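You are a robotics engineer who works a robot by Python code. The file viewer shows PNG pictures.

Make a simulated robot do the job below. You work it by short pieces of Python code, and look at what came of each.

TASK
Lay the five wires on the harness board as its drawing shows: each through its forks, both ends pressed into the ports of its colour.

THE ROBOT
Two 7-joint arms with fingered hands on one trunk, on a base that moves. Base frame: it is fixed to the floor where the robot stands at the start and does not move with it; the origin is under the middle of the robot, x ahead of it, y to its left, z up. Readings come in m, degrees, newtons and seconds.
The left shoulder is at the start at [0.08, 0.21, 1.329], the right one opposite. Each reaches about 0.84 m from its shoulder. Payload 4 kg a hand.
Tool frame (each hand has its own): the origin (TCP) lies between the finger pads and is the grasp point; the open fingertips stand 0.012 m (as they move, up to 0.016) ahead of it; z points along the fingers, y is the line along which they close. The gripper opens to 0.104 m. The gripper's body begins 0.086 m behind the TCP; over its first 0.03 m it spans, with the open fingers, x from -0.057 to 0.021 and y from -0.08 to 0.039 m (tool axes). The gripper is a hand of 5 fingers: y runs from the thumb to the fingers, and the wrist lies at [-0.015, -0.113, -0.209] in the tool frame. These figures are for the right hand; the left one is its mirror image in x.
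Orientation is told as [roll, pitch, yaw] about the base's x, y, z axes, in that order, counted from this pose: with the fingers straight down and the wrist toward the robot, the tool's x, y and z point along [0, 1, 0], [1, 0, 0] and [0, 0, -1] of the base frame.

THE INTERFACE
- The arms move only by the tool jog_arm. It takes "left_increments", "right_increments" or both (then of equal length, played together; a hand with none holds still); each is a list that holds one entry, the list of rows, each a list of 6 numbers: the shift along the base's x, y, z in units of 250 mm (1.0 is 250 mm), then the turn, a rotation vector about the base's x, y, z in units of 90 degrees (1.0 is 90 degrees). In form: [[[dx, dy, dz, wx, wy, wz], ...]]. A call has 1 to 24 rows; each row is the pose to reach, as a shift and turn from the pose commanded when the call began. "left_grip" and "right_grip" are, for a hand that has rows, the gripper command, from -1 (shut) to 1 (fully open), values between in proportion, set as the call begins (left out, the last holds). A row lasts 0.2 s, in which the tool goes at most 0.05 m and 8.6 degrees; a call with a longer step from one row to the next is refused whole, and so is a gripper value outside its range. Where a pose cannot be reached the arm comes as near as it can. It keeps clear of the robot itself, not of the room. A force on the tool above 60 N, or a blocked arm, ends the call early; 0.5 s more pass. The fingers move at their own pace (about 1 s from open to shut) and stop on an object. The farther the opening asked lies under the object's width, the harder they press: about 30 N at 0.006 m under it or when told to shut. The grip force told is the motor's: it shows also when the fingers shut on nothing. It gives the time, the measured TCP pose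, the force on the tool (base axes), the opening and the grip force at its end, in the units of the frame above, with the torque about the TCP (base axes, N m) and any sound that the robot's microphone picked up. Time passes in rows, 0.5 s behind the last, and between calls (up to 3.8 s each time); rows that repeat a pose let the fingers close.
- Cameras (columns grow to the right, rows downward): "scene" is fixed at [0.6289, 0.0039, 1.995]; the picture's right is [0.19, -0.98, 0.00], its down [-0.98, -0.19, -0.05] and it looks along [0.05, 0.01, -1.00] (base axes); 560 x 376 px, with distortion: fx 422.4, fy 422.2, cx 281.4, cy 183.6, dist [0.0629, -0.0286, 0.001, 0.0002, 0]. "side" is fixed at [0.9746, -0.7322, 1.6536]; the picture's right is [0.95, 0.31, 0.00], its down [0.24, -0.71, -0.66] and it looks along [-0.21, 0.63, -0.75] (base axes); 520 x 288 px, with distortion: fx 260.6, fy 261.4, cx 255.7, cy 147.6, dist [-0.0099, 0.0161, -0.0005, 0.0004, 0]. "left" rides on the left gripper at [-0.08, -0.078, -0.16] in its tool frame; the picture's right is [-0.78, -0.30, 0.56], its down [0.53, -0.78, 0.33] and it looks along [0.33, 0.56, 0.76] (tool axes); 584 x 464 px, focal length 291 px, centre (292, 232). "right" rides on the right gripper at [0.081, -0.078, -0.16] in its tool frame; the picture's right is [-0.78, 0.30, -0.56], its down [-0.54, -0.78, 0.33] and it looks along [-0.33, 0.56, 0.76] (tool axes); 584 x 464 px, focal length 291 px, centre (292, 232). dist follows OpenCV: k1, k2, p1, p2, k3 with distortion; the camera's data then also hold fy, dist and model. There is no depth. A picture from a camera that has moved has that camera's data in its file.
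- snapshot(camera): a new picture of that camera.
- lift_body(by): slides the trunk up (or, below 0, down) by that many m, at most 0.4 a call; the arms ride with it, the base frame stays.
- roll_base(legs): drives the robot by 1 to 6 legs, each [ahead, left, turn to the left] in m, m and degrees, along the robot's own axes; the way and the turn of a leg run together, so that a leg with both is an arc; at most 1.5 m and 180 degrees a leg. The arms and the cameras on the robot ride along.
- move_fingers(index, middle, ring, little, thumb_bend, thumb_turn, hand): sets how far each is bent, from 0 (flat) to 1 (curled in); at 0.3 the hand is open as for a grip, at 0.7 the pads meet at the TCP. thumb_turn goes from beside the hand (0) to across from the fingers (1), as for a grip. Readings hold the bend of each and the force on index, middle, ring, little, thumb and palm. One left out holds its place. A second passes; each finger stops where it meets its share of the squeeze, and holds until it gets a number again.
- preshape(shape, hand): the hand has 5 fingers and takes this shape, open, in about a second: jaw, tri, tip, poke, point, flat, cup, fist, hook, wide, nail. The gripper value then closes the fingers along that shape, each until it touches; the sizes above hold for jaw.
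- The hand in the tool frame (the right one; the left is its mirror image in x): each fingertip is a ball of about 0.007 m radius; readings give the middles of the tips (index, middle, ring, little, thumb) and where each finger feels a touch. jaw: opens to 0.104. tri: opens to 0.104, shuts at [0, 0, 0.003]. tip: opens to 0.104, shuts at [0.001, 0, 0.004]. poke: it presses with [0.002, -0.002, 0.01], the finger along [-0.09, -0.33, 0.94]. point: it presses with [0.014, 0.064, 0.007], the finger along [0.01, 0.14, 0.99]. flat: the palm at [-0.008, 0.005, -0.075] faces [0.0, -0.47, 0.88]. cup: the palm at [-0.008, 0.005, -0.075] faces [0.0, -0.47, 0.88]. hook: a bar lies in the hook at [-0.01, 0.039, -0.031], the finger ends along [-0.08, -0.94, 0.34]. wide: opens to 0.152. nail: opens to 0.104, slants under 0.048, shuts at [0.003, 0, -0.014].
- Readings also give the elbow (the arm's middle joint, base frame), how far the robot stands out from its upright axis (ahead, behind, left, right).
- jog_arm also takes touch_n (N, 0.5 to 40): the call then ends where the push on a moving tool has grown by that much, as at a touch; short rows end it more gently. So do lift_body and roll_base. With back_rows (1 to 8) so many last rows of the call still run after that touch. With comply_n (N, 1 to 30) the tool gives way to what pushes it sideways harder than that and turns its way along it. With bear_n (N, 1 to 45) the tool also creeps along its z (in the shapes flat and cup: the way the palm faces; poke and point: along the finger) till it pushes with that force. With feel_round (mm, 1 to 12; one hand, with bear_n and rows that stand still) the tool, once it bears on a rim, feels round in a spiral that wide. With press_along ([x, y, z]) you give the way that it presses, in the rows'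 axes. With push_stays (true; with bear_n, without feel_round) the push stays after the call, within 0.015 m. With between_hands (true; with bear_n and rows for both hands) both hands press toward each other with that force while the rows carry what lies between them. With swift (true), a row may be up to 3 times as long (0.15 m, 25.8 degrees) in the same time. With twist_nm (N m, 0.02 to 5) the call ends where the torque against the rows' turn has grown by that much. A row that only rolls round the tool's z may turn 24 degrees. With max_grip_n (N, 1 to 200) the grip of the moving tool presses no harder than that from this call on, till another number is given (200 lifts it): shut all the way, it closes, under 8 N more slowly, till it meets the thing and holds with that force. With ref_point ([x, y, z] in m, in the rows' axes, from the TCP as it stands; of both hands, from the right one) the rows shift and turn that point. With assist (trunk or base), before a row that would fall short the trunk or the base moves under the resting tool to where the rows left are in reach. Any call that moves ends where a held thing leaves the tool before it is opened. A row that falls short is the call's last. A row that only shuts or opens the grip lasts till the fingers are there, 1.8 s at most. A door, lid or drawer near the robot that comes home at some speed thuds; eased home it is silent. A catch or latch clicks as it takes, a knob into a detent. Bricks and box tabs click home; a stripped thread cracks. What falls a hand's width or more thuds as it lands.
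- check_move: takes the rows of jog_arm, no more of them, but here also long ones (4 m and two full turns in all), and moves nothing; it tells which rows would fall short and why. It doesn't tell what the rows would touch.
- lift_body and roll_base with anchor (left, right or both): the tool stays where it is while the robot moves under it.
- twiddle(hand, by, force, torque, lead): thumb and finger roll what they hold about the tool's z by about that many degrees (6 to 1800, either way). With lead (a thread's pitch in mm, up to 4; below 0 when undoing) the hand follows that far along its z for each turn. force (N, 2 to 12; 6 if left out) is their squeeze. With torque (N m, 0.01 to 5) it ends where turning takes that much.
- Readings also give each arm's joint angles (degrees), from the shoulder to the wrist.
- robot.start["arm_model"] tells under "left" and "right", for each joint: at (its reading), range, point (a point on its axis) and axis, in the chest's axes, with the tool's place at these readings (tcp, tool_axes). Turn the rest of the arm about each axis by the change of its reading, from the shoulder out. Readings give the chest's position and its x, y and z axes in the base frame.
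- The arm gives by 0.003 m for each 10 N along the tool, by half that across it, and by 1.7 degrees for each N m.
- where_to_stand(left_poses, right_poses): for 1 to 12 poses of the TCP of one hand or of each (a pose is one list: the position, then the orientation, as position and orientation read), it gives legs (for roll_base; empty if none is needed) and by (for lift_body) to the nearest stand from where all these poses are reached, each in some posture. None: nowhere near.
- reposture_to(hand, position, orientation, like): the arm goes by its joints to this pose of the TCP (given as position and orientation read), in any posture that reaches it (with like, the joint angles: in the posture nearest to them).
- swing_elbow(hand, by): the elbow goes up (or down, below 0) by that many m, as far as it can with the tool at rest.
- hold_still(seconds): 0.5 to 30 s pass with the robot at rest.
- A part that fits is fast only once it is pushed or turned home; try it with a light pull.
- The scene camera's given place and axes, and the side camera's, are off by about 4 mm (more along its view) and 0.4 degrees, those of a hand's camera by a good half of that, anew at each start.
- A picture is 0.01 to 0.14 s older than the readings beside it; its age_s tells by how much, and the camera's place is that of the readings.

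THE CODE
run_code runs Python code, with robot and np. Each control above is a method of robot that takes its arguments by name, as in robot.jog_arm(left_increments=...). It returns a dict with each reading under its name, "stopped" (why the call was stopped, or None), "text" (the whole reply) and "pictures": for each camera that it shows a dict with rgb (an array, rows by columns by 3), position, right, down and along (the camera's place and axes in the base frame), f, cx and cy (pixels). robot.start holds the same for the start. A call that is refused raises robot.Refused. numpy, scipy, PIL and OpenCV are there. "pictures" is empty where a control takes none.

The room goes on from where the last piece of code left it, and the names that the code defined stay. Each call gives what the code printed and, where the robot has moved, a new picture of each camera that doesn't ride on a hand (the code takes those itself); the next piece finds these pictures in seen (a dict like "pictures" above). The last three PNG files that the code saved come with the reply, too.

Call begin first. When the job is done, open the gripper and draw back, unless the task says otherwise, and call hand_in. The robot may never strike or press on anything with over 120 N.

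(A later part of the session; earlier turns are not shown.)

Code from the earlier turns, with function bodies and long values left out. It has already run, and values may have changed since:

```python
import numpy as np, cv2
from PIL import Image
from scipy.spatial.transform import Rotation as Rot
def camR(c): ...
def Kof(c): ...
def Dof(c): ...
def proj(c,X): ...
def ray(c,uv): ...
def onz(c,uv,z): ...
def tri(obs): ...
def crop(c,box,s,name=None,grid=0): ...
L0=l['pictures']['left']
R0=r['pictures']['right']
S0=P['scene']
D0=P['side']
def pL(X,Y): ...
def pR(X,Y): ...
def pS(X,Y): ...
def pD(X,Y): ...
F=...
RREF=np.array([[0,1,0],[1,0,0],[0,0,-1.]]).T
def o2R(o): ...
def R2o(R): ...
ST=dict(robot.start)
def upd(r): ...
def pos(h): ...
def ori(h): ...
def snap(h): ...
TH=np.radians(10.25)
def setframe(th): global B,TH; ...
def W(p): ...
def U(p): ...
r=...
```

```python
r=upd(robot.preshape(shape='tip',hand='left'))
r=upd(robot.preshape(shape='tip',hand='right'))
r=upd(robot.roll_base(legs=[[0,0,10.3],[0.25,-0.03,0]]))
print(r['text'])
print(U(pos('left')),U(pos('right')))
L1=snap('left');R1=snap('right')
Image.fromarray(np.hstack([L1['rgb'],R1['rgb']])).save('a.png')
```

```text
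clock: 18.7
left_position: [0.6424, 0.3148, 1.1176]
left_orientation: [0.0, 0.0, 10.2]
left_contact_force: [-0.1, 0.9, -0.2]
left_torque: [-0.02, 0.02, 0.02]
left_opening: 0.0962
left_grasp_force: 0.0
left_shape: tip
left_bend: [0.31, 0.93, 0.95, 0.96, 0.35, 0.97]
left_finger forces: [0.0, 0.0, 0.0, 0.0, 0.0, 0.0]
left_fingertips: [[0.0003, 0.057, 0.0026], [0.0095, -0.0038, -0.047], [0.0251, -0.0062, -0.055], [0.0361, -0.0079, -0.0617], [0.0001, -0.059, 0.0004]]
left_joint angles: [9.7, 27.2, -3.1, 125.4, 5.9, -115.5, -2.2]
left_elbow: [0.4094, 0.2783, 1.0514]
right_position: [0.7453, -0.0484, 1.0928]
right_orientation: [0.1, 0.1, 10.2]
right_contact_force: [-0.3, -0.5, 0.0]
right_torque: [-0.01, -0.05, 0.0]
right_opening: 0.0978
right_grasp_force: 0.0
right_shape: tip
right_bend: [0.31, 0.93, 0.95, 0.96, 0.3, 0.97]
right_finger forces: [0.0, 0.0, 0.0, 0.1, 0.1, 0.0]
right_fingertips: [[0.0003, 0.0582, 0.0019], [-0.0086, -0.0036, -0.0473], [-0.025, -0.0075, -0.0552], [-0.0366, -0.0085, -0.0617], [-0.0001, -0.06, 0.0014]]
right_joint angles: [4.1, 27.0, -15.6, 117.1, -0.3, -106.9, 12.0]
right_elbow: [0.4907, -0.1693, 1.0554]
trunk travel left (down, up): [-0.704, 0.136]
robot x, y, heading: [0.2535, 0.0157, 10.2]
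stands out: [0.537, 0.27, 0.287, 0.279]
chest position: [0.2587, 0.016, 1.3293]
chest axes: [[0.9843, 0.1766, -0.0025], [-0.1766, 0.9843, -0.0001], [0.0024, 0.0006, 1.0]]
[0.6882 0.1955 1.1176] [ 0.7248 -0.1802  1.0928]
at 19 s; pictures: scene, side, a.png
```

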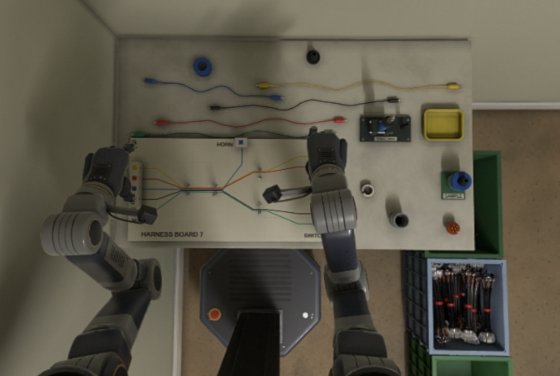

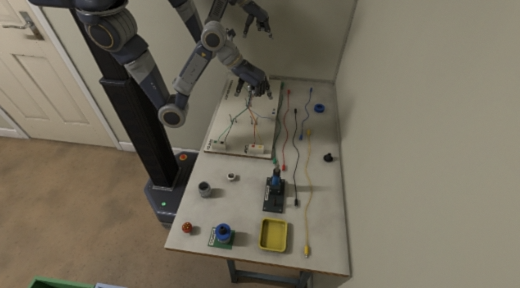

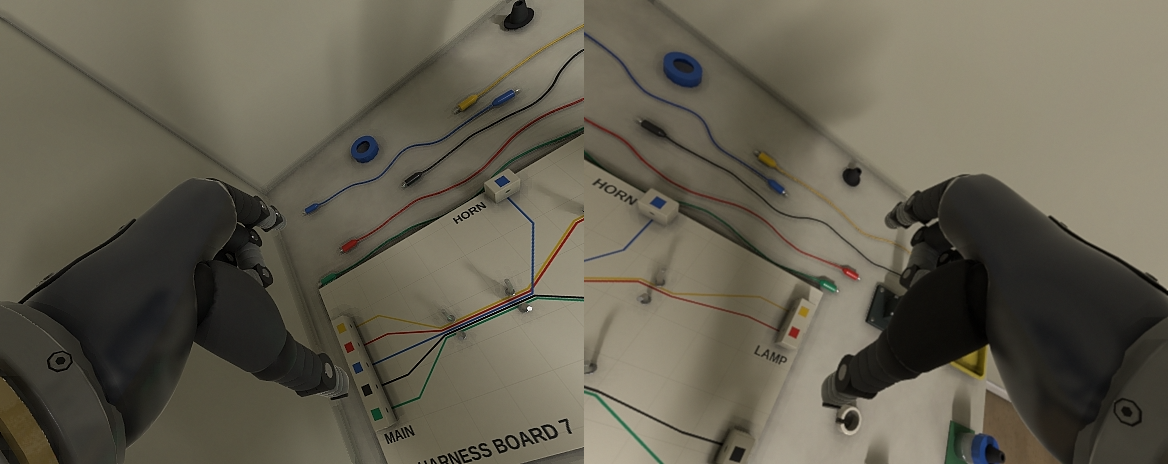

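```python
CMD={h:(pos(h),ori(h)) for h in ('left','right')}
def RB(roll=0,pitch=0,yaw=0):
    return B@Rot.from_euler('xyz',[roll,pitch,yaw],degrees=True).as_matrix()@RREF
def ob(h): return Rot.from_matrix(B.T@ori(h)@RREF.T).as_euler('xyz',degrees=True)
def mkrows(h,poses):
    p0,R0_=CMD[h]
    return [list((p-p0)/0.25)+list(Rot.from_matrix(R@R0_.T).as_rotvec(degrees=True)/90) for p,R in poses]
def interp(p0,Ra,p1,Rb,step=0.03,dang=6,n=None):
    rv=Rot.from_matrix(Rb@Ra.T).as_rotvec()
    if n is None: n=max(1,int(np.ceil(max(np.linalg.norm(p1-p0)/step,np.degrees(np.linalg.norm(rv))/dang))))
    return [(p0+(p1-p0)*i/n,Rot.from_rotvec(rv*i/n).as_matrix()@Ra) for i in range(1,n+1)]
LOG=[]
def play(paths,**kw):
    # paths: {hand:[(p,R),...]} base frame
    n=max(len(v) for v in paths.values())
    paths={h:v+[v[-1]]*(n-len(v)) for h,v in paths.items()}
    for i in range(0,n,24):
        a={h+'_increments':[[[float(x) for x in row] for row in mkrows(h,v[i:i+24])]] for h,v in paths.items()}
        r=upd(robot.jog_arm(**a,**kw))
        for h,v in paths.items():
            tgt=v[i:i+24][-1]
            if r['stopped'] or 'bear_n' in kw or 'comply_n' in kw: CMD[h]=(pos(h),ori(h))
            else:
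                CMD[h]=tgt
                e=pos(h)-tgt[0]
                LOG.append((h,tgt[0],e,np.array(r[h+'_contact_force'])))
                if np.linalg.norm(e)>0.006: print('off target',h,U(e),[l for l in r['text'].split('\n') if 'short' in l or 'reach' in l])
        if r['stopped']: break
    return r
def path(h,pts,step=0.03,dang=6):
    p,R=CMD[h]; out=[]
    for q in pts:
        if isinstance(q,tuple) and len(q)==2: q,Rq=q
        else: Rq=R
        q=W(q) if q is not None else p
        out+=interp(p,R,q,Rq,step,dang); p,R=q,Rq
    return out
def go(h,p=None,R=None,step=0.03,dang=6,hold=0,**kw):
    pa=path(h,[(p,R if R is not None else CMD[h][1])],step,dang)
    return play({h:pa+[pa[-1]]*hold},**kw)
def chk(h,p,R):
    rows=[[float(x) for x in row] for row in mkrows(h,[(W(p),R)])]
    return robot.check_move(**{h+'_increments':[rows]})['text']
def cu(h): return U(CMD[h][0])
def stat(h):
    print(h,'uvz',U(pos(h)),'cmd',cu(h),'rpy',np.round(ob(h),1),'F',np.round(U(ST[h+'_contact_force']),1),'open',ST[h+'_opening'],'gf',ST[h+'_grasp_force'],'elbow',np.round(U(ST[h+'_elbow']),3),'J',ST[h+'_joint angles'])
def g(w): return float(np.clip(w/0.104*2-1,-1,1))
def grip(h,w,n=4,**kw): return play({h:[CMD[h]]*n},**{h+'_grip':g(w)},**kw)
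for p in [(0.65,0.2,0.86),(0.57,-0.17,0.86),(0.75,-0.17,0.86),(0.95,0.25,0.835),(0.95,-0.05,0.835),(0.92,-0.1,0.835)]:
    print('L',p,chk('left',p,RB()))
for p in [(0.57,-0.17,0.86),(0.65,0.2,0.86),(0.65,0.0,0.86),(0.95,-0.05,0.835),(0.95,-0.57,0.835),(0.91,-0.41,0.835)]:
    print('R',p,chk('right',p,RB()))
```

```text
L (0.65, 0.2, 0.86) every row is in reach
left fingertips at the last pose, as now bent (base frame): [[0.661, 0.321, 0.857], [0.599, 0.319, 0.907], [0.593, 0.335, 0.915], [0.591, 0.345, 0.922], [0.547, 0.301, 0.859]]
L (0.57, -0.17, 0.86) every row is in reach
left fingertips at the last pose, as now bent (base frame): [[0.648, -0.057, 0.857], [0.586, -0.059, 0.907], [0.581, -0.044, 0.915], [0.578, -0.033, 0.922], [0.534, -0.078, 0.859]]
L (0.75, -0.17, 0.86) left hand would fall short: row 1 (row 1: the arm would meet the other arm; short by 0.014 m and 0.0 degrees; the last pose is in reach with the trunk moved by 0.05 m; with assist the robot looks for a place from which the rows are in reach)
left fingertips at the last pose, as now bent (base frame): [[0.825, -0.025, 0.857], [0.764, -0.027, 0.907], [0.758, -0.012, 0.915], [0.755, -0.001, 0.922], [0.711, -0.045, 0.859]]
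L (0.95, 0.25, 0.835) every row is in reach
left fingertips at the last pose, as now bent (base frame): [[0.947, 0.424, 0.832], [0.886, 0.422, 0.882], [0.88, 0.437, 0.89], [0.877, 0.448, 0.897], [0.833, 0.403, 0.834]]
L (0.95, -0.05, 0.835) left hand would fall short: row 1 (row 1: joint 4 at its end (1 is at the shoulder); short by 0.018 m and 0.0 degrees; the last pose is in reach with the trunk moved by -0.05 m; with assist the robot looks for a place from which the rows are in reach)
left fingertips at the last pose, as now bent (base frame): [[1.001, 0.129, 0.832], [0.939, 0.127, 0.882], [0.933, 0.142, 0.89], [0.93, 0.153, 0.897], [0.886, 0.108, 0.834]]
L (0.92, -0.1, 0.835) left hand would fall short: row 1 (row 1: joint 4 at its end (1 is at the shoulder); short by 0.013 m and 0.0 degrees; the last pose is in reach with the trunk moved by -0.05 m; with assist the robot looks for a place from which the rows are in reach)
left fingertips at the last pose, as now bent (base frame): [[0.98, 0.074, 0.832], [0.918, 0.072, 0.882], [0.913, 0.087, 0.89], [0.91, 0.098, 0.897], [0.866, 0.054, 0.834]]
R (0.57, -0.17, 0.86) every row is in reach
right fingertips at the last pose, as now bent (base frame): [[0.646, -0.056, 0.859], [0.587, -0.076, 0.908], [0.587, -0.092, 0.916], [0.588, -0.104, 0.923], [0.53, -0.077, 0.859]]
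R (0.65, 0.2, 0.86) right hand would fall short: row 1 (row 1: the arm would meet the other arm; short by 0.025 m and 0.0 degrees; the last pose is in reach with the trunk moved by 0.1 m; with assist the robot looks for a place from which the rows are in reach)
right fingertips at the last pose, as now bent (base frame): [[0.659, 0.322, 0.859], [0.6, 0.302, 0.908], [0.6, 0.286, 0.916], [0.601, 0.274, 0.923], [0.543, 0.301, 0.859]]
R (0.65, 0.0, 0.86) every row is in reach
right fingertips at the last pose, as now bent (base frame): [[0.695, 0.125, 0.859], [0.635, 0.105, 0.908], [0.635, 0.089, 0.916], [0.636, 0.077, 0.923], [0.579, 0.104, 0.859]]
R (0.95, -0.05, 0.835) every row is in reach
right fingertips at the last pose, as now bent (base frame): [[0.999, 0.129, 0.834], [0.939, 0.11, 0.883], [0.939, 0.093, 0.891], [0.94, 0.081, 0.898], [0.883, 0.108, 0.834]]
R (0.95, -0.57, 0.835) right hand would fall short: row 1 (row 1: joint 4 at its end (1 is at the shoulder); short by 0.079 m and 0.0 degrees; no clear posture reaches the last pose from here; it does with the base 0.1 m ahead and 0.0 to the left and the trunk moved by -0.15; with assist the robot looks for a place from which the rows are in reach)
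right fingertips at the last pose, as now bent (base frame): [[1.091, -0.382, 0.834], [1.032, -0.402, 0.883], [1.032, -0.418, 0.891], [1.033, -0.43, 0.898], [0.975, -0.403, 0.834]]
R (0.91, -0.41, 0.835) every row is in reach
right fingertips at the last pose, as now bent (base frame): [[1.024, -0.232, 0.834], [0.964, -0.252, 0.883], [0.964, -0.268, 0.891], [0.965, -0.28, 0.898], [0.907, -0.253, 0.834]]
at 22 s; pictures: scene, side
```

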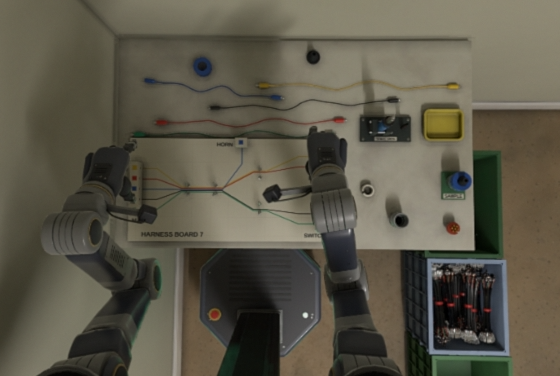

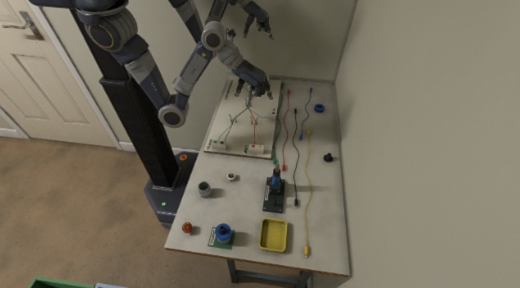

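```python
VIEWS=[]
def view(h,tag=''):
    c=snap(h); c=dict(c); c['hand']=h; c['tp']=pos(h); c['tR']=ori(h); c['cmd']=CMD[h]; c['tag']=tag; c['J']=list(ST[h+'_joint angles']); c['tips']=np.array(ST[h+'_fingertips'])
    VIEWS.append(c); return c
def mosaic(ims,name,cols=2):
    ims=[i['rgb'] if isinstance(i,dict) else i for i in ims]
    H=max(i.shape[0] for i in ims); Wd=max(i.shape[1] for i in ims)
    rows=int(np.ceil(len(ims)/cols)); M=np.zeros((rows*H,cols*Wd,3),np.uint8)
    for k,i in enumerate(ims): M[k//cols*H:k//cols*H+i.shape[0],k%cols*Wd:k%cols*Wd+i.shape[1]]=i
    Image.fromarray(M).save(name)
go('right',(0.62,-0.42,1.12),RB())
stat('right')
vs=[]
for p,R in [((0.66,0.18,0.95),RB()),((0.72,0.2,0.93),RB(0,0,30)),((0.62,0.12,0.95),RB(20,0,30)),((0.75,0.10,0.95),RB(0,0,0)),((0.66,0.0,0.95),RB(0,0,-20)),((0.60,-0.05,0.95),RB(0,0,-40))]:
    print(chk('left',p,R).split('\n')[0])
    go('left',p,R,hold=2); stat('left'); vs.append(view('left'))
mosaic(vs,'a.png',3)
```

```text
right uvz [ 0.6178 -0.4201  1.1186] cmd [ 0.62 -0.42  1.12] rpy [ 0.1  0.1 -0. ] F [ 0.9 -1.3 -1.3] open 0.0978 gf 0.0 elbow [ 0.386 -0.366  1.06 ] J [64.8, 30.4, -18.1, 121.5, 39.5, -115.5, -18.2]
every row is in reach
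left uvz [0.6609 0.1764 0.9507] cmd [0.66 0.18 0.95] rpy [ 0.   0.  -0.1] F [-0.2  0.  -0.3] open 0.0961 gf 0.1 elbow [0.271 0.173 1.033] J [8.5, -8.0, -4.6, 119.0, 2.0, -74.2, -4.1]
every row is in reach
left uvz [0.7199 0.1999 0.9291] cmd [0.72 0.2  0.93] rpy [ 0.3 -0.1 30. ] F [ 0.8  0.5 -0.1] open 0.0961 gf 0.0 elbow [0.334 0.184 1.025] J [4.5, 3.9, -10.2, 104.0, -20.7, -77.3, 34.8]
every row is in reach
left uvz [0.6183 0.1192 0.9525] cmd [0.62 0.12 0.95] rpy [20.3  0.1 30. ] F [-0.1 -0.4  0.1] open 0.0961 gf 0.1 elbow [0.339 0.188 1.027] J [-13.2, 4.0, -26.2, 107.2, -42.1, -108.5, 47.8]
every row is in reach
left uvz [0.7509 0.0985 0.9511] cmd [0.75 0.1  0.95] rpy [0.2 0.1 0.2] F [-0.1  0.4  0.4] open 0.0961 gf 0.0 elbow [0.376 0.185 1.032] J [0.4, 11.4, -14.7, 100.5, -6.6, -75.7, 14.7]
every row is in reach
left uvz [ 0.6602 -0.0007  0.9455] cmd [0.66 0.   0.95] rpy [  0.2   0.2 -19.8] F [-0.4  0.8 -0.2] open 0.0961 gf 0.1 elbow [0.324 0.19  1.028] J [-7.8, 1.2, -22.6, 110.3, -6.4, -75.0, 10.4]
every row is in reach
left uvz [ 0.5994 -0.0536  0.9496] cmd [ 0.6  -0.05  0.95] rpy [  0.1   0.2 -39.9] F [ 0.1  0.7 -0.4] open 0.0961 gf 0.0 elbow [0.303 0.197 1.033] J [-11.7, -2.7, -26.1, 114.1, 0.2, -74.8, -2.5]
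at 39 s; pictures: scene, side, a.png
```

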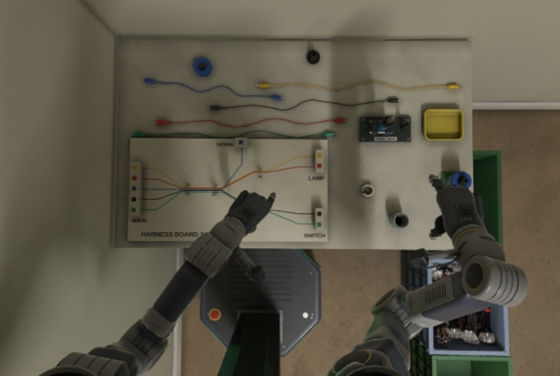

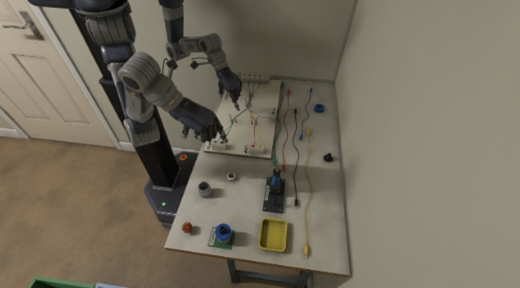

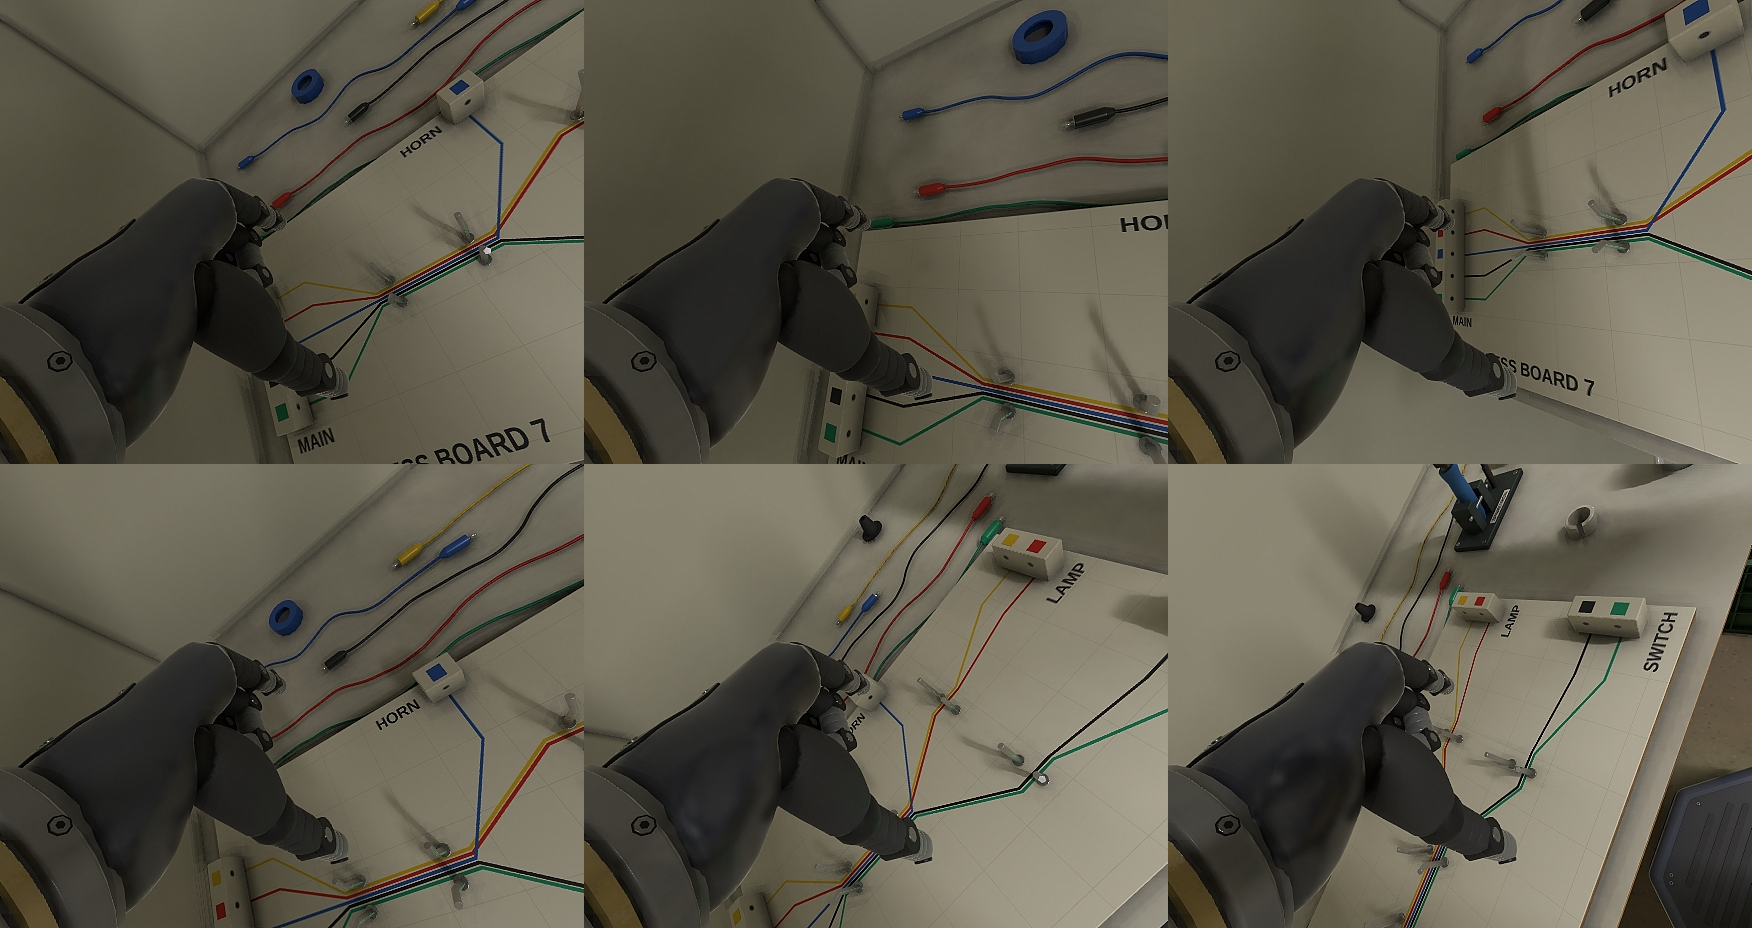

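```python
for c in VIEWS: print(c['tR'].T@(c['position']-c['tp']), U(c['tp']-c['cmd'][0]), c['age_s'])
r=upd(robot.hold_still(seconds=1)); stat('left'); print(r['chest position'])
vs=[]
for p,R in [((0.60,-0.08,0.93),RB(-15,0,-50)),((0.72,-0.06,0.93),RB(-10,0,-50)),((0.68,0.06,0.97),RB(-10,0,-10)),((0.62,0.22,1.0),RB(0,0,0)),((0.76,0.24,0.95),RB(10,15,20)),((0.70,0.25,0.97),RB(15,0,50))]:
    t=chk('left',p,R).split('\n')[0]; print(t)
    if 'every' not in t: continue
    go('left',p,R,hold=4); stat('left'); print(ST['chest position']); vs.append(view('left'))
mosaic(vs,'a.png',3)
```

```text
[-0.0801 -0.0772 -0.1604] [ 0.0009 -0.0036  0.0007] 0.026
[-0.0824 -0.078  -0.16  ] [-0.0001 -0.0001 -0.0009] 0.043
[-0.0818 -0.0772 -0.1571] [-0.0017 -0.0008  0.0025] 0.016
[-0.0809 -0.0772 -0.1573] [ 0.0009 -0.0015  0.0011] 0.026
[-0.0827 -0.0764 -0.1595] [ 0.0002 -0.0007 -0.0045] 0.025
[-0.0802 -0.0778 -0.1589] [-0.0006 -0.0036 -0.0004] 0.025
left uvz [ 0.5997 -0.0535  0.9497] cmd [ 0.6  -0.05  0.95] rpy [  0.1   0.2 -39.8] F [-1.6  0.6 -0.3] open 0.0961 gf 0.0 elbow [0.303 0.197 1.033] J [-11.7, -2.7, -26.1, 114.1, 0.2, -74.8, -2.5]
[0.2573, 0.0155, 1.3285]
every row is in reach
left uvz [ 0.6012 -0.0808  0.9293] cmd [ 0.6  -0.08  0.93] rpy [-15.   -0.2 -49.8] F [-0.6 -0.8 -0.3] open 0.0961 gf 0.0 elbow [0.328 0.189 1.027] J [-7.3, 2.6, -21.4, 103.3, 26.0, -74.6, -15.7]
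[0.2575, 0.0155, 1.3285]
every row is in reach
left uvz [ 0.7189 -0.0616  0.9297] cmd [ 0.72 -0.06  0.93] rpy [-10.2   0.1 -50.1] F [-0.8  0.1  0.5] open 0.0961 gf 0.1 elbow [0.423 0.178 1.04 ] J [-5.0, 21.0, -18.6, 84.1, 30.6, -74.0, -23.0]
[0.2586, 0.0157, 1.3292]
every row is in reach
left uvz [0.6802 0.0609 0.9705] cmd [0.68 0.06 0.97] rpy [-10.1  -0.1 -10.2] F [-0.4  0.2  0.2] open 0.0961 gf 0.1 elbow [0.322 0.182 1.029] J [1.1, 0.6, -12.3, 114.6, 7.6, -77.6, 5.4]
[0.2572, 0.0154, 1.3285]
every row is in reach
left uvz [0.6207 0.2171 1.0005] cmd [0.62 0.22 1.  ] rpy [ 0.   0.4 -0. ] F [-0.6 -0.3 -0.3] open 0.0961 gf 0.1 elbow [0.273 0.167 1.033] J [13.5, -8.4, 3.1, 130.3, 10.3, -86.3, -13.7]
[0.2569, 0.0156, 1.3285]
every row is in reach
left uvz [0.7613 0.2382 0.9484] cmd [0.76 0.24 0.95] rpy [10.2 15.  20. ] F [-0.4 -0.2  0.1] open 0.0961 gf 0.0 elbow [0.443 0.197 1.051] J [7.3, 25.3, -6.1, 86.9, -12.2, -93.2, 11.6]
[0.2575, 0.0165, 1.3295]
every row is in reach
left uvz [0.7024 0.2487 0.9692] cmd [0.7  0.25 0.97] rpy [14.9  0.  50.2] F [-0.3 -0.2  0.9] open 0.0961 gf 0.0 elbow [0.398 0.184 1.037] J [0.5, 15.6, -9.6, 98.7, -36.8, -101.7, 42.5]
[0.2577, 0.0152, 1.3297]
at 55 s; pictures: scene, side, a.png
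```

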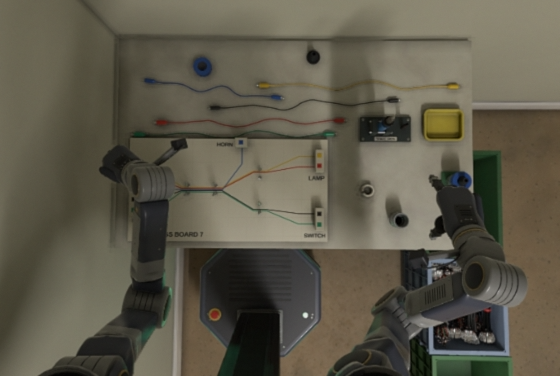

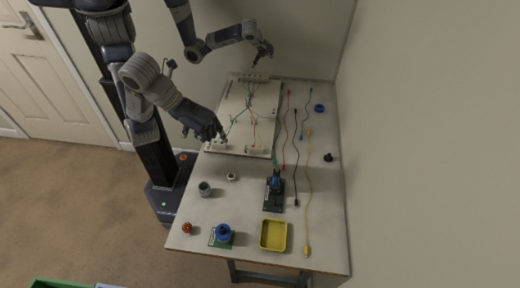

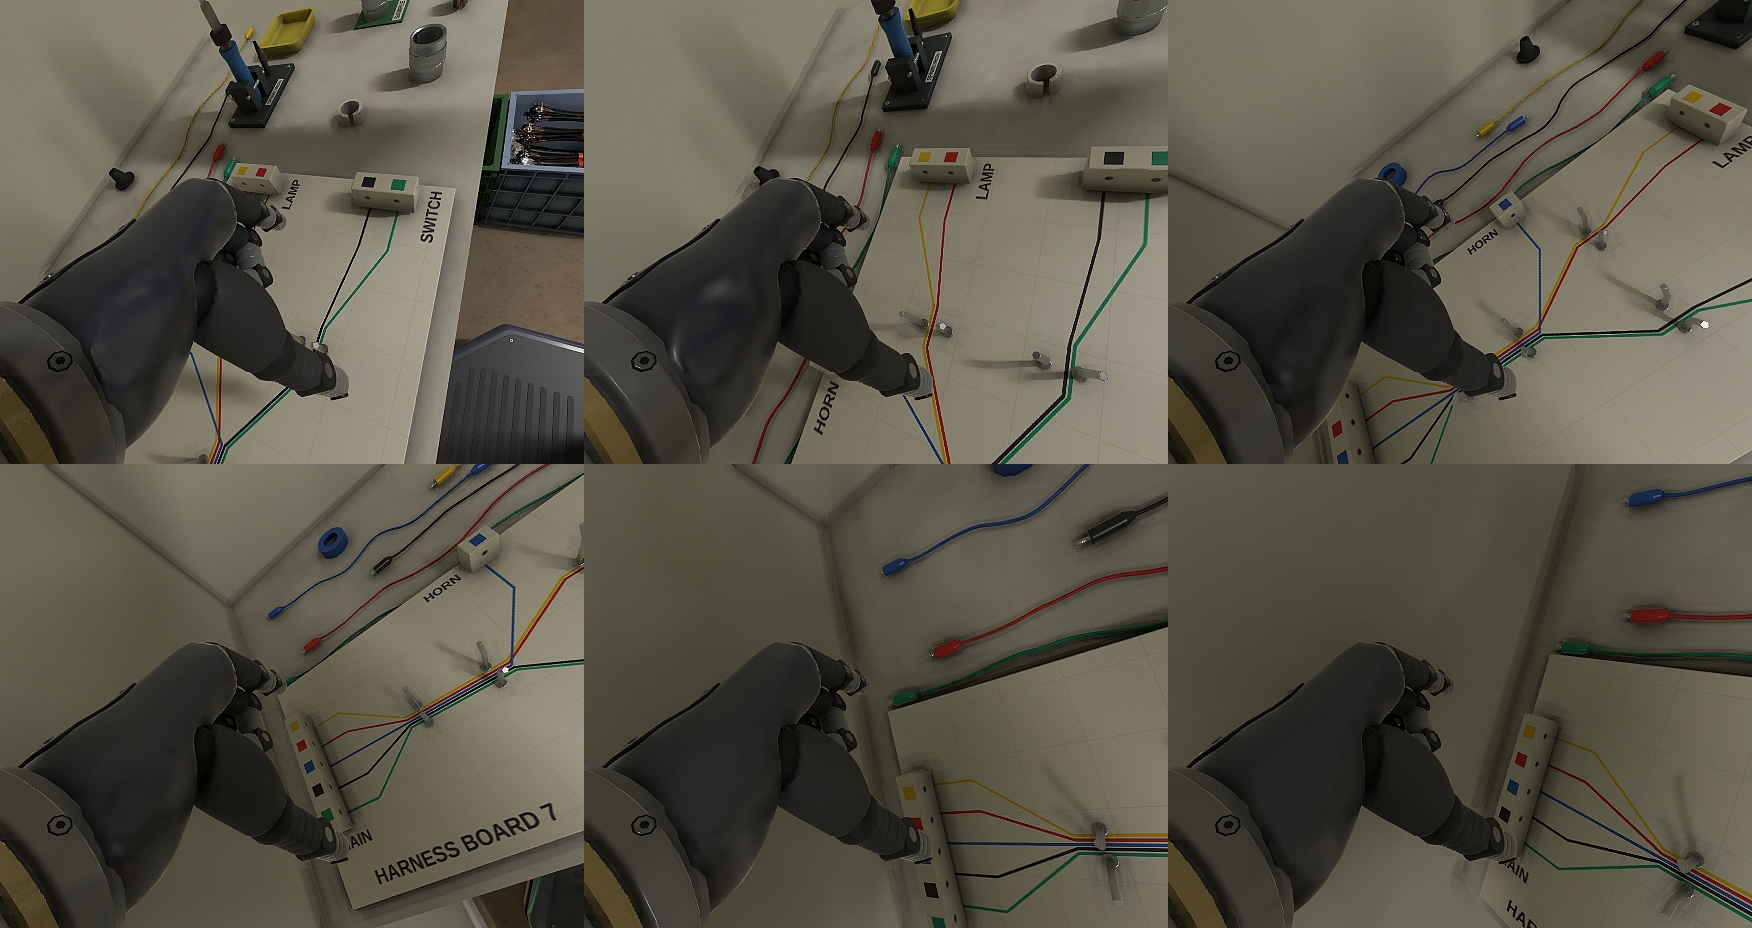

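```python
go('left',(0.62,0.22,1.08),RB(0,0,0)); stat('left')
vs=[]
go('right',(0.62,-0.25,1.05),RB())
for p,R in [((0.66,-0.2,0.97),RB()),((0.72,-0.15,0.95),RB(-15,0,-40)),((0.60,-0.14,0.96),RB(-20,0,-40)),((0.74,-0.06,0.95),RB(0,0,0)),((0.66,0.05,0.95),RB(10,0,40)),((0.66,0.1,0.95),RB(20,0,50))]:
    t=chk('right',p,R).split('\n')[0]; print(t)
    if 'every' not in t: continue
    go('right',p,R,hold=4); stat('right'); vs.append(view('right'))
mosaic(vs,'a.png',3)
for c in VIEWS:
    p,R=c['cmd']; Rc=camR(c)@R
    print(c['hand'],R.T@(c['position']-p), np.round(Rot.from_matrix(Rc).as_rotvec(degrees=True),2), np.round(Rot.from_matrix(camR(c)@c['tR']).as_rotvec(degrees=True),2))
```

```text
left uvz [0.6235 0.2193 1.0818] cmd [0.62 0.22 1.08] rpy [ 0.2  0.1 -0.3] F [0.7 0.1 0.8] open 0.0961 gf 0.1 elbow [0.366 0.186 1.029] J [15.4, 9.9, 2.1, 136.4, 10.7, -110.2, -10.8]
every row is in reach
right uvz [ 0.66   -0.2016  0.9701] cmd [ 0.66 -0.2   0.97] rpy [ 0.1  0.1 -0. ] F [ 0.4 -0.5  0.3] open 0.0978 gf 0.0 elbow [ 0.283 -0.214  1.033] J [39.4, -7.9, -42.2, 121.2, -5.9, -78.3, -0.1]
every row is in reach
right uvz [ 0.7167 -0.1501  0.95  ] cmd [ 0.72 -0.15  0.95] rpy [-15.1   0.1 -40.1] F [ 0.1 -0.8 -0.5] open 0.0978 gf 0.0 elbow [ 0.473 -0.268  1.064] J [5.1, 30.1, -51.8, 86.2, -17.0, -112.5, 70.4]
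every row is in reach
right uvz [ 0.5982 -0.1406  0.9589] cmd [ 0.6  -0.14  0.96] rpy [-20.3   0.2 -39.9] F [0.4 0.1 0.2] open 0.0978 gf 0.0 elbow [ 0.339 -0.196  1.03 ] J [-72.5, 11.6, 31.0, 101.9, -51.6, -115.3, 53.8]
every row is in reach
right uvz [ 0.7391 -0.0591  0.9498] cmd [ 0.74 -0.06  0.95] rpy [-0.4 -0.2 -0.3] F [ 1.9  0.5 -0.5] open 0.0978 gf 0.0 elbow [ 0.368 -0.171  1.04 ] J [-57.1, 17.6, 33.3, 95.5, -23.8, -75.2, 21.0]
every row is in reach
right uvz [0.6564 0.0503 0.9482] cmd [0.66 0.05 0.95] rpy [ 9.8 -0.3 40.1] F [ 1.2 -0.   0.3] open 0.0978 gf 0.1 elbow [ 0.352 -0.188  1.034] J [-60.6, 14.1, 31.6, 97.8, 8.3, -74.8, -9.0]
every row is in reach
right uvz [0.6556 0.1013 0.949 ] cmd [0.66 0.1  0.95] rpy [20.  0. 50.] F [-0.2  0.4  0.3] open 0.0978 gf 0.1 elbow [ 0.383 -0.145  1.044] J [-55.8, 23.2, 32.0, 85.1, 19.6, -77.9, -19.7]
left [-0.0836 -0.0763 -0.1611] [ 38.58  38.39 143.55] [ 38.61  38.38 143.6 ]
left [-0.0832 -0.0785 -0.1585] [ 38.94  38.55 143.43] [ 38.57  38.52 143.64]
left [-0.0815 -0.079  -0.1591] [ 38.78  38.24 143.47] [ 38.48  38.44 143.68]
left [-0.0832 -0.0759 -0.1583] [ 38.96  38.16 143.7 ] [ 38.68  38.39 143.64]
left [-0.084  -0.0752 -0.155 ] [ 38.92  38.11 143.66] [ 38.67  38.47 143.59]
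left [-0.0837 -0.0753 -0.1586] [ 38.83  38.1  143.69] [ 38.76  38.4  143.66]
left [-0.0806 -0.0755 -0.1596] [ 38.74  38.61 143.82] [ 38.56  38.31 143.69]
left [-0.0808 -0.0773 -0.1587] [ 38.26  38.38 143.69] [ 38.61  38.45 143.69]
left [-0.0792 -0.078  -0.1607] [ 38.36  38.64 143.59] [ 38.54  38.48 143.7 ]
left [-0.0843 -0.0758 -0.1603] [ 38.43  38.29 143.55] [ 38.6   38.8  143.53]
left [-0.0841 -0.0769 -0.1596] [ 38.81  38.6  143.59] [ 38.57  38.69 143.64]
left [-0.0835 -0.078  -0.1599] [ 38.73  38.54 143.86] [ 38.79  38.59 143.67]
right [ 0.0791 -0.0776 -0.1613] [  38.55  -38.28 -143.69] [  38.68  -38.38 -143.58]
right [ 0.0783 -0.0812 -0.1596] [  38.69  -38.34 -143.67] [  38.59  -38.53 -143.68]
right [ 0.0811 -0.0792 -0.1594] [  38.86  -38.4  -143.4 ] [  38.62  -38.71 -143.62]
right [ 0.0825 -0.0783 -0.1598] [  39.25  -38.86 -143.57] [  38.57  -38.79 -143.58]
right [ 0.0835 -0.0801 -0.1585] [  38.98  -38.66 -143.55] [  38.69  -38.34 -143.79]
right [ 0.083  -0.0779 -0.1585] [  38.76  -38.69 -143.6 ] [  38.73  -38.68 -143.56]
at 76 s; pictures: scene, side, a.png
```

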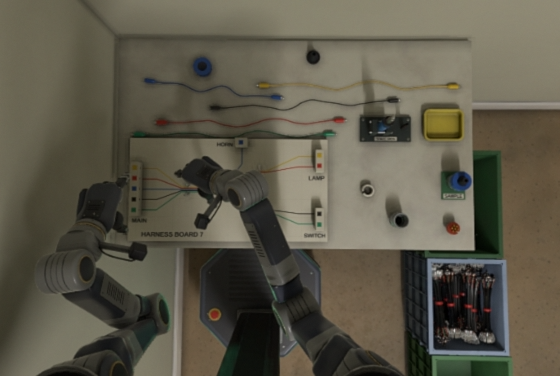

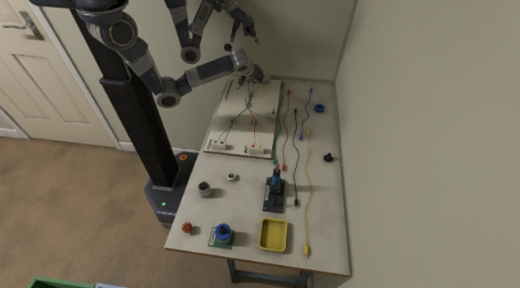

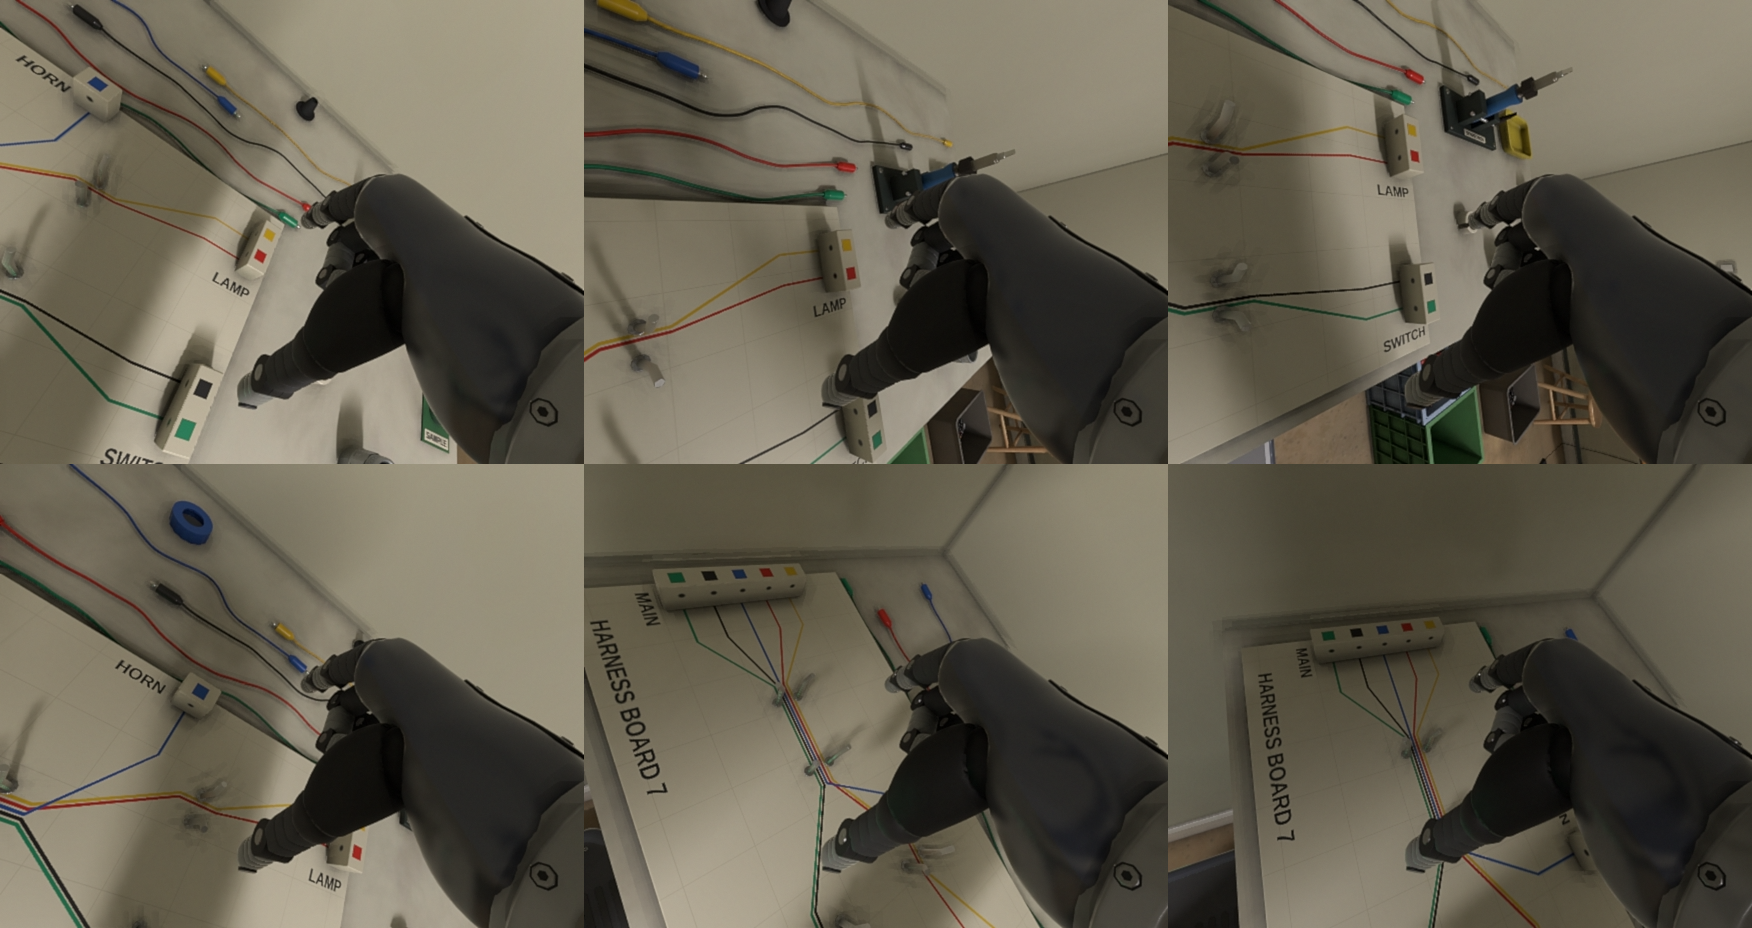

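```python
def fproj(c,X):
    Y=(X-c['position'])@camR(c).T
    if 'dist' in c and np.any(c['dist']): return proj(c,X.reshape(-1,3)).reshape(X.shape[:-1]+(2,))
    z=np.where(Y[...,2]>1e-3,Y[...,2],1e-3)
    return np.stack([c['f']*Y[...,0]/z+c['cx'],c['f']*Y[...,1]/z+c['cy']],-1)
def rect(c,cen,a,b,ha,hb,res):
    # patch centred at cen (board axes); columns along a, rows along b
    s=np.arange(-ha,ha+1e-9,res); t=np.arange(-hb,hb+1e-9,res)
    X=np.array(cen)+s[None,:,None]*np.array(a,float)+t[:,None,None]*np.array(b,float)
    uv=fproj(c,W(X)).astype(np.float32)
    return cv2.remap(c['rgb'],uv[...,0],uv[...,1],cv2.INTER_CUBIC,borderValue=0),s,t,uv
def ortho(c,z=0.842,cen=(0.66,0.04),h=(0.29,0.16),res=0.0005):
    return rect(c,(cen[0],cen[1],z),(0,-1,0),(-1,0,0),h[0],h[1],res)[0]
# hand masks: pixels that stay the same over all views
MASK={}
for h in ('left','right'):
    A=np.array([c['rgb'].astype(float).mean(2) for c in VIEWS if c['hand']==h])
    m=np.zeros((464,584),np.uint8)
    poly=np.array([(0,295),(60,262),(150,200),(185,172),(235,176),(285,200),(290,230),(272,240),(280,290),(275,320),(335,350),(356,375),(355,405),(325,405),(215,360),(195,335),(165,400),(110,464),(0,464)])
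    if h=='right': poly=np.c_[584-poly[:,0],poly[:,1]+np.where(poly[:,1]>340,6,-3)]
    cv2.fillPoly(m,[poly.astype(np.int32)],1); MASK[h]=m
mosaic([ortho(VIEWS[i],res=0.0008) for i in (0,4,8,9,12,16)],'a.png',2)
```

```text
at 76 s; pictures: a.png
```

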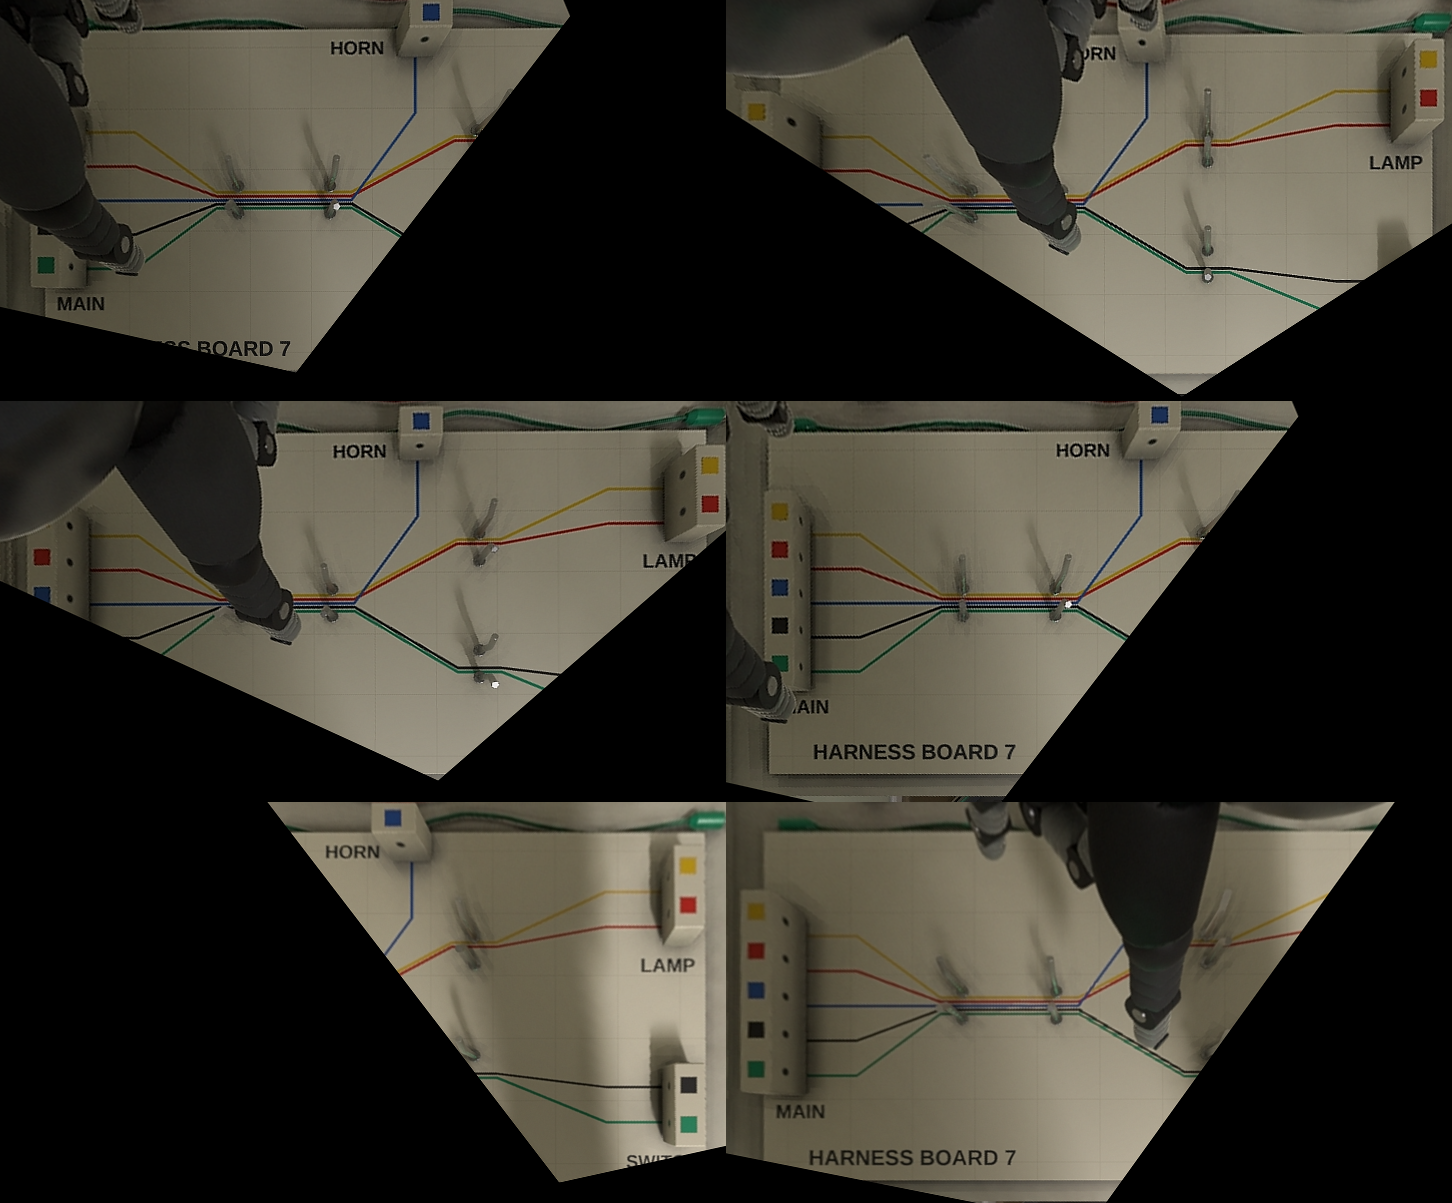

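```python
from scipy.optimize import least_squares
FE={}
H_=((0,-1,0),(-1,0,0),(0,0,1))
for n,(u,v) in dict(yb=(0.713,0.222),rb=(0.686,0.222),kb=(0.631,0.222),gb=(0.604,0.222),be=(0.658,0.044),bb=(0.728,-0.002),horn=(0.78,0.046),main=(0.576,0.264),h1=(0.539,0.24),h2=(0.539,0.18),h3=(0.539,0.115),yr=(0.7496,-0.156),gk=(0.605,-0.030),lamp=(0.692,-0.2),gr=(0.565,-0.155),sw=(0.533,-0.195)).items():
    FE['p_'+n]=dict(X=np.array([u,v,0.842]),ax=H_,kind='patch',h=0.010)
PORT=dict(mY=(0.7135,0.2775),mR=(0.686,0.2775),mB=(0.6585,0.2775),mK=(0.631,0.2775),mG=(0.6035,0.2775),lY=(0.749,-0.208),lR=(0.7215,-0.208),sK=(0.593,-0.208),sG=(0.5655,-0.208),hB=(0.782,0.0))
for n,(u,v) in PORT.items():
    FE['s_'+n]=dict(X=np.array([u,v,0.875]),ax=H_,kind='sq',h=0.009)
    if n[0]=='m': X=(u,v-0.011,0.864); ax=((1,0,0),(0,0,-1),(0,-1,0))
    elif n[0]=='h': X=(u-0.011,v,0.864); ax=((0,-1,0),(0,0,-1),(-1,0,0))
    else: X=(u,v+0.011,0.864); ax=((-1,0,0),(0,0,-1),(0,1,0))
    FE['o_'+n]=dict(X=np.array(X),ax=ax,kind='hole',h=0.006)
RES=0.00025
def dark(p):
    return cv2.GaussianBlur(p.astype(np.float32).min(2),(0,0),1.5)
def visible(c,f,m=0.0):
    a,b,nrm=[np.array(x,float) for x in f['ax']]; h=f['h']+m
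    d=U(c['position'])-f['X']; dist=np.linalg.norm(d); cs=d@nrm/dist
    if cs<0.22: return 0
    if (W(f['X'])-c['position'])@c['along']<0.03: return 0
    pts=np.array([f['X']+i*h*a+j*h*b for i in(-1,0,1) for j in(-1,0,1)]); uv=np.round(fproj(c,W(pts))).astype(int)
    if uv.min()<1 or uv[:,0].max()>582 or uv[:,1].max()>462: return 0
    if MASK[c['hand']][uv[:,1],uv[:,0]].any(): return 0
    return cs/dist
def maketmpl(f,views):
    s=np.arange(-f['h'],f['h']+1e-9,RES); xx,yy=np.meshgrid(s,s)
    if f['kind']=='sq': return cv2.GaussianBlur(1-((abs(xx)<0.006)&(abs(yy)<0.006)).astype(np.float32),(0,0),2)
    if f['kind']=='hole': return cv2.GaussianBlur(1-(xx**2+yy**2<0.0025**2).astype(np.float32),(0,0),2.5)
    c=max(views,key=lambda c:visible(c,f,0.004)*(1 if c['hand']=='left' else .6))
    return dark(rect(c,f['X'],f['ax'][0],f['ax'][1],f['h'],f['h'],RES)[0])
def detect(c,f,sr=0.006):
    if not visible(c,f): return None
    p,s,t,uv=rect(c,f['X'],f['ax'][0],f['ax'][1],f['h']+sr,f['h']+sr,RES)
    m=cv2.matchTemplate(dark(p),f['T'],cv2.TM_CCOEFF_NORMED)
    i,j=np.unravel_index(m.argmax(),m.shape)
    if i in(0,m.shape[0]-1) or j in(0,m.shape[1]-1): return None
    dj=0.5*(m[i,j-1]-m[i,j+1])/(m[i,j-1]-2*m[i,j]+m[i,j+1]); di=0.5*(m[i-1,j]-m[i+1,j])/(m[i-1,j]-2*m[i,j]+m[i+1,j])
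    X=f['X']+np.array(f['ax'][0])*((j+dj)*RES-sr)+np.array(f['ax'][1])*((i+di)*RES-sr)
    return fproj(c,W(X)),m[i,j]
for f in FE.values(): f['T']=maketmpl(f,VIEWS)
def collect(views,sr,thr=0.75):
    obs=[]
    for k,c in enumerate(views):
        for n,f in FE.items():
            d=detect(c,f,sr)
            if d and d[1]>thr: obs.append((k,n,d[0],d[1]))
    return obs
OBS=collect(VIEWS,0.008)
print(len(OBS)); 
for k in range(len(VIEWS)): print(k,[o[1] for o in OBS if o[0]==k])
```

```text
182
0 ['p_yb', 'p_rb', 'p_be', 'p_bb', 'p_horn', 'p_main', 's_hB', 'o_hB']
1 ['p_yb']
2 ['p_yb', 'p_rb', 'p_kb', 'p_gb', 'p_be', 'p_bb', 'p_horn', 'p_h3', 'o_hB']
3 ['p_rb', 'p_be', 'p_bb', 'p_horn', 's_hB', 'o_hB']
4 ['p_yb', 'p_rb', 'p_bb', 'p_yr', 'p_gk', 'p_lamp', 's_lY', 'o_lY', 's_lR', 'o_lR']
5 ['p_yr', 'p_gk', 'p_lamp', 'p_gr', 'p_sw', 's_lY', 'o_lY', 's_lR', 'o_lR', 's_sK', 'o_sK', 's_sG', 'o_sG']
6 ['p_be', 'p_gr', 'p_sw', 's_lY', 's_lR', 's_sK', 'o_sK', 's_sG', 'o_sG']
7 ['p_horn', 'p_yr', 'p_gk', 'p_lamp', 's_lY', 'o_lY', 's_lR', 'o_lR', 's_sK', 'o_sK']
8 ['p_yb', 'p_rb', 'p_be', 'p_bb', 'p_horn', 'p_yr', 'p_gk', 's_lY', 'o_lY', 's_lR', 'o_lR', 's_hB', 'o_hB']
9 ['p_yb', 'p_rb', 'p_kb', 'p_gb', 'p_bb', 'p_horn', 'p_h1', 'p_h2', 'p_h3', 's_mY', 's_mR', 's_mB', 's_hB', 'o_hB']
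10 ['p_yb', 'p_rb', 'p_kb', 's_mK']
11 ['p_yb', 'p_rb', 'p_kb', 'p_gb', 's_mY', 's_mR', 's_mB']
12 ['p_bb', 'p_horn', 'p_lamp', 's_lY', 's_lR', 'o_lR', 's_sK', 'o_sK', 's_sG', 'o_sG', 's_hB', 'o_hB']
13 ['p_yr', 'p_lamp', 's_lY', 'o_lY', 's_lR', 'o_lR', 's_sG', 'o_sG']
14 ['p_yr', 'p_lamp', 'p_gr', 'p_sw', 's_lY', 'o_lY', 's_lR', 'o_lR', 's_sK', 'o_sK', 's_sG', 'o_sG']
15 ['p_be', 'p_bb', 'p_horn', 'p_lamp', 's_lR', 's_hB', 'o_hB']
16 ['p_yb', 'p_rb', 'p_kb', 'p_gb', 'p_be', 'p_main', 'p_h1', 'p_h2', 'p_h3', 'p_gk', 's_mY', 'o_mY', 's_mR', 'o_mR', 's_mB', 'o_mB', 's_mK', 'o_mK', 's_mG', 'o_mG']
17 ['p_yb', 'p_rb', 'p_kb', 'p_gb', 'p_bb', 'p_main', 'p_h1', 'p_h2', 'p_h3', 's_mY', 'o_mY', 's_mR', 'o_mR', 's_mB', 'o_mB', 's_mK', 'o_mK', 's_mG', 'o_mG']
at 76 s; pictures: none, as the robot has not moved
```

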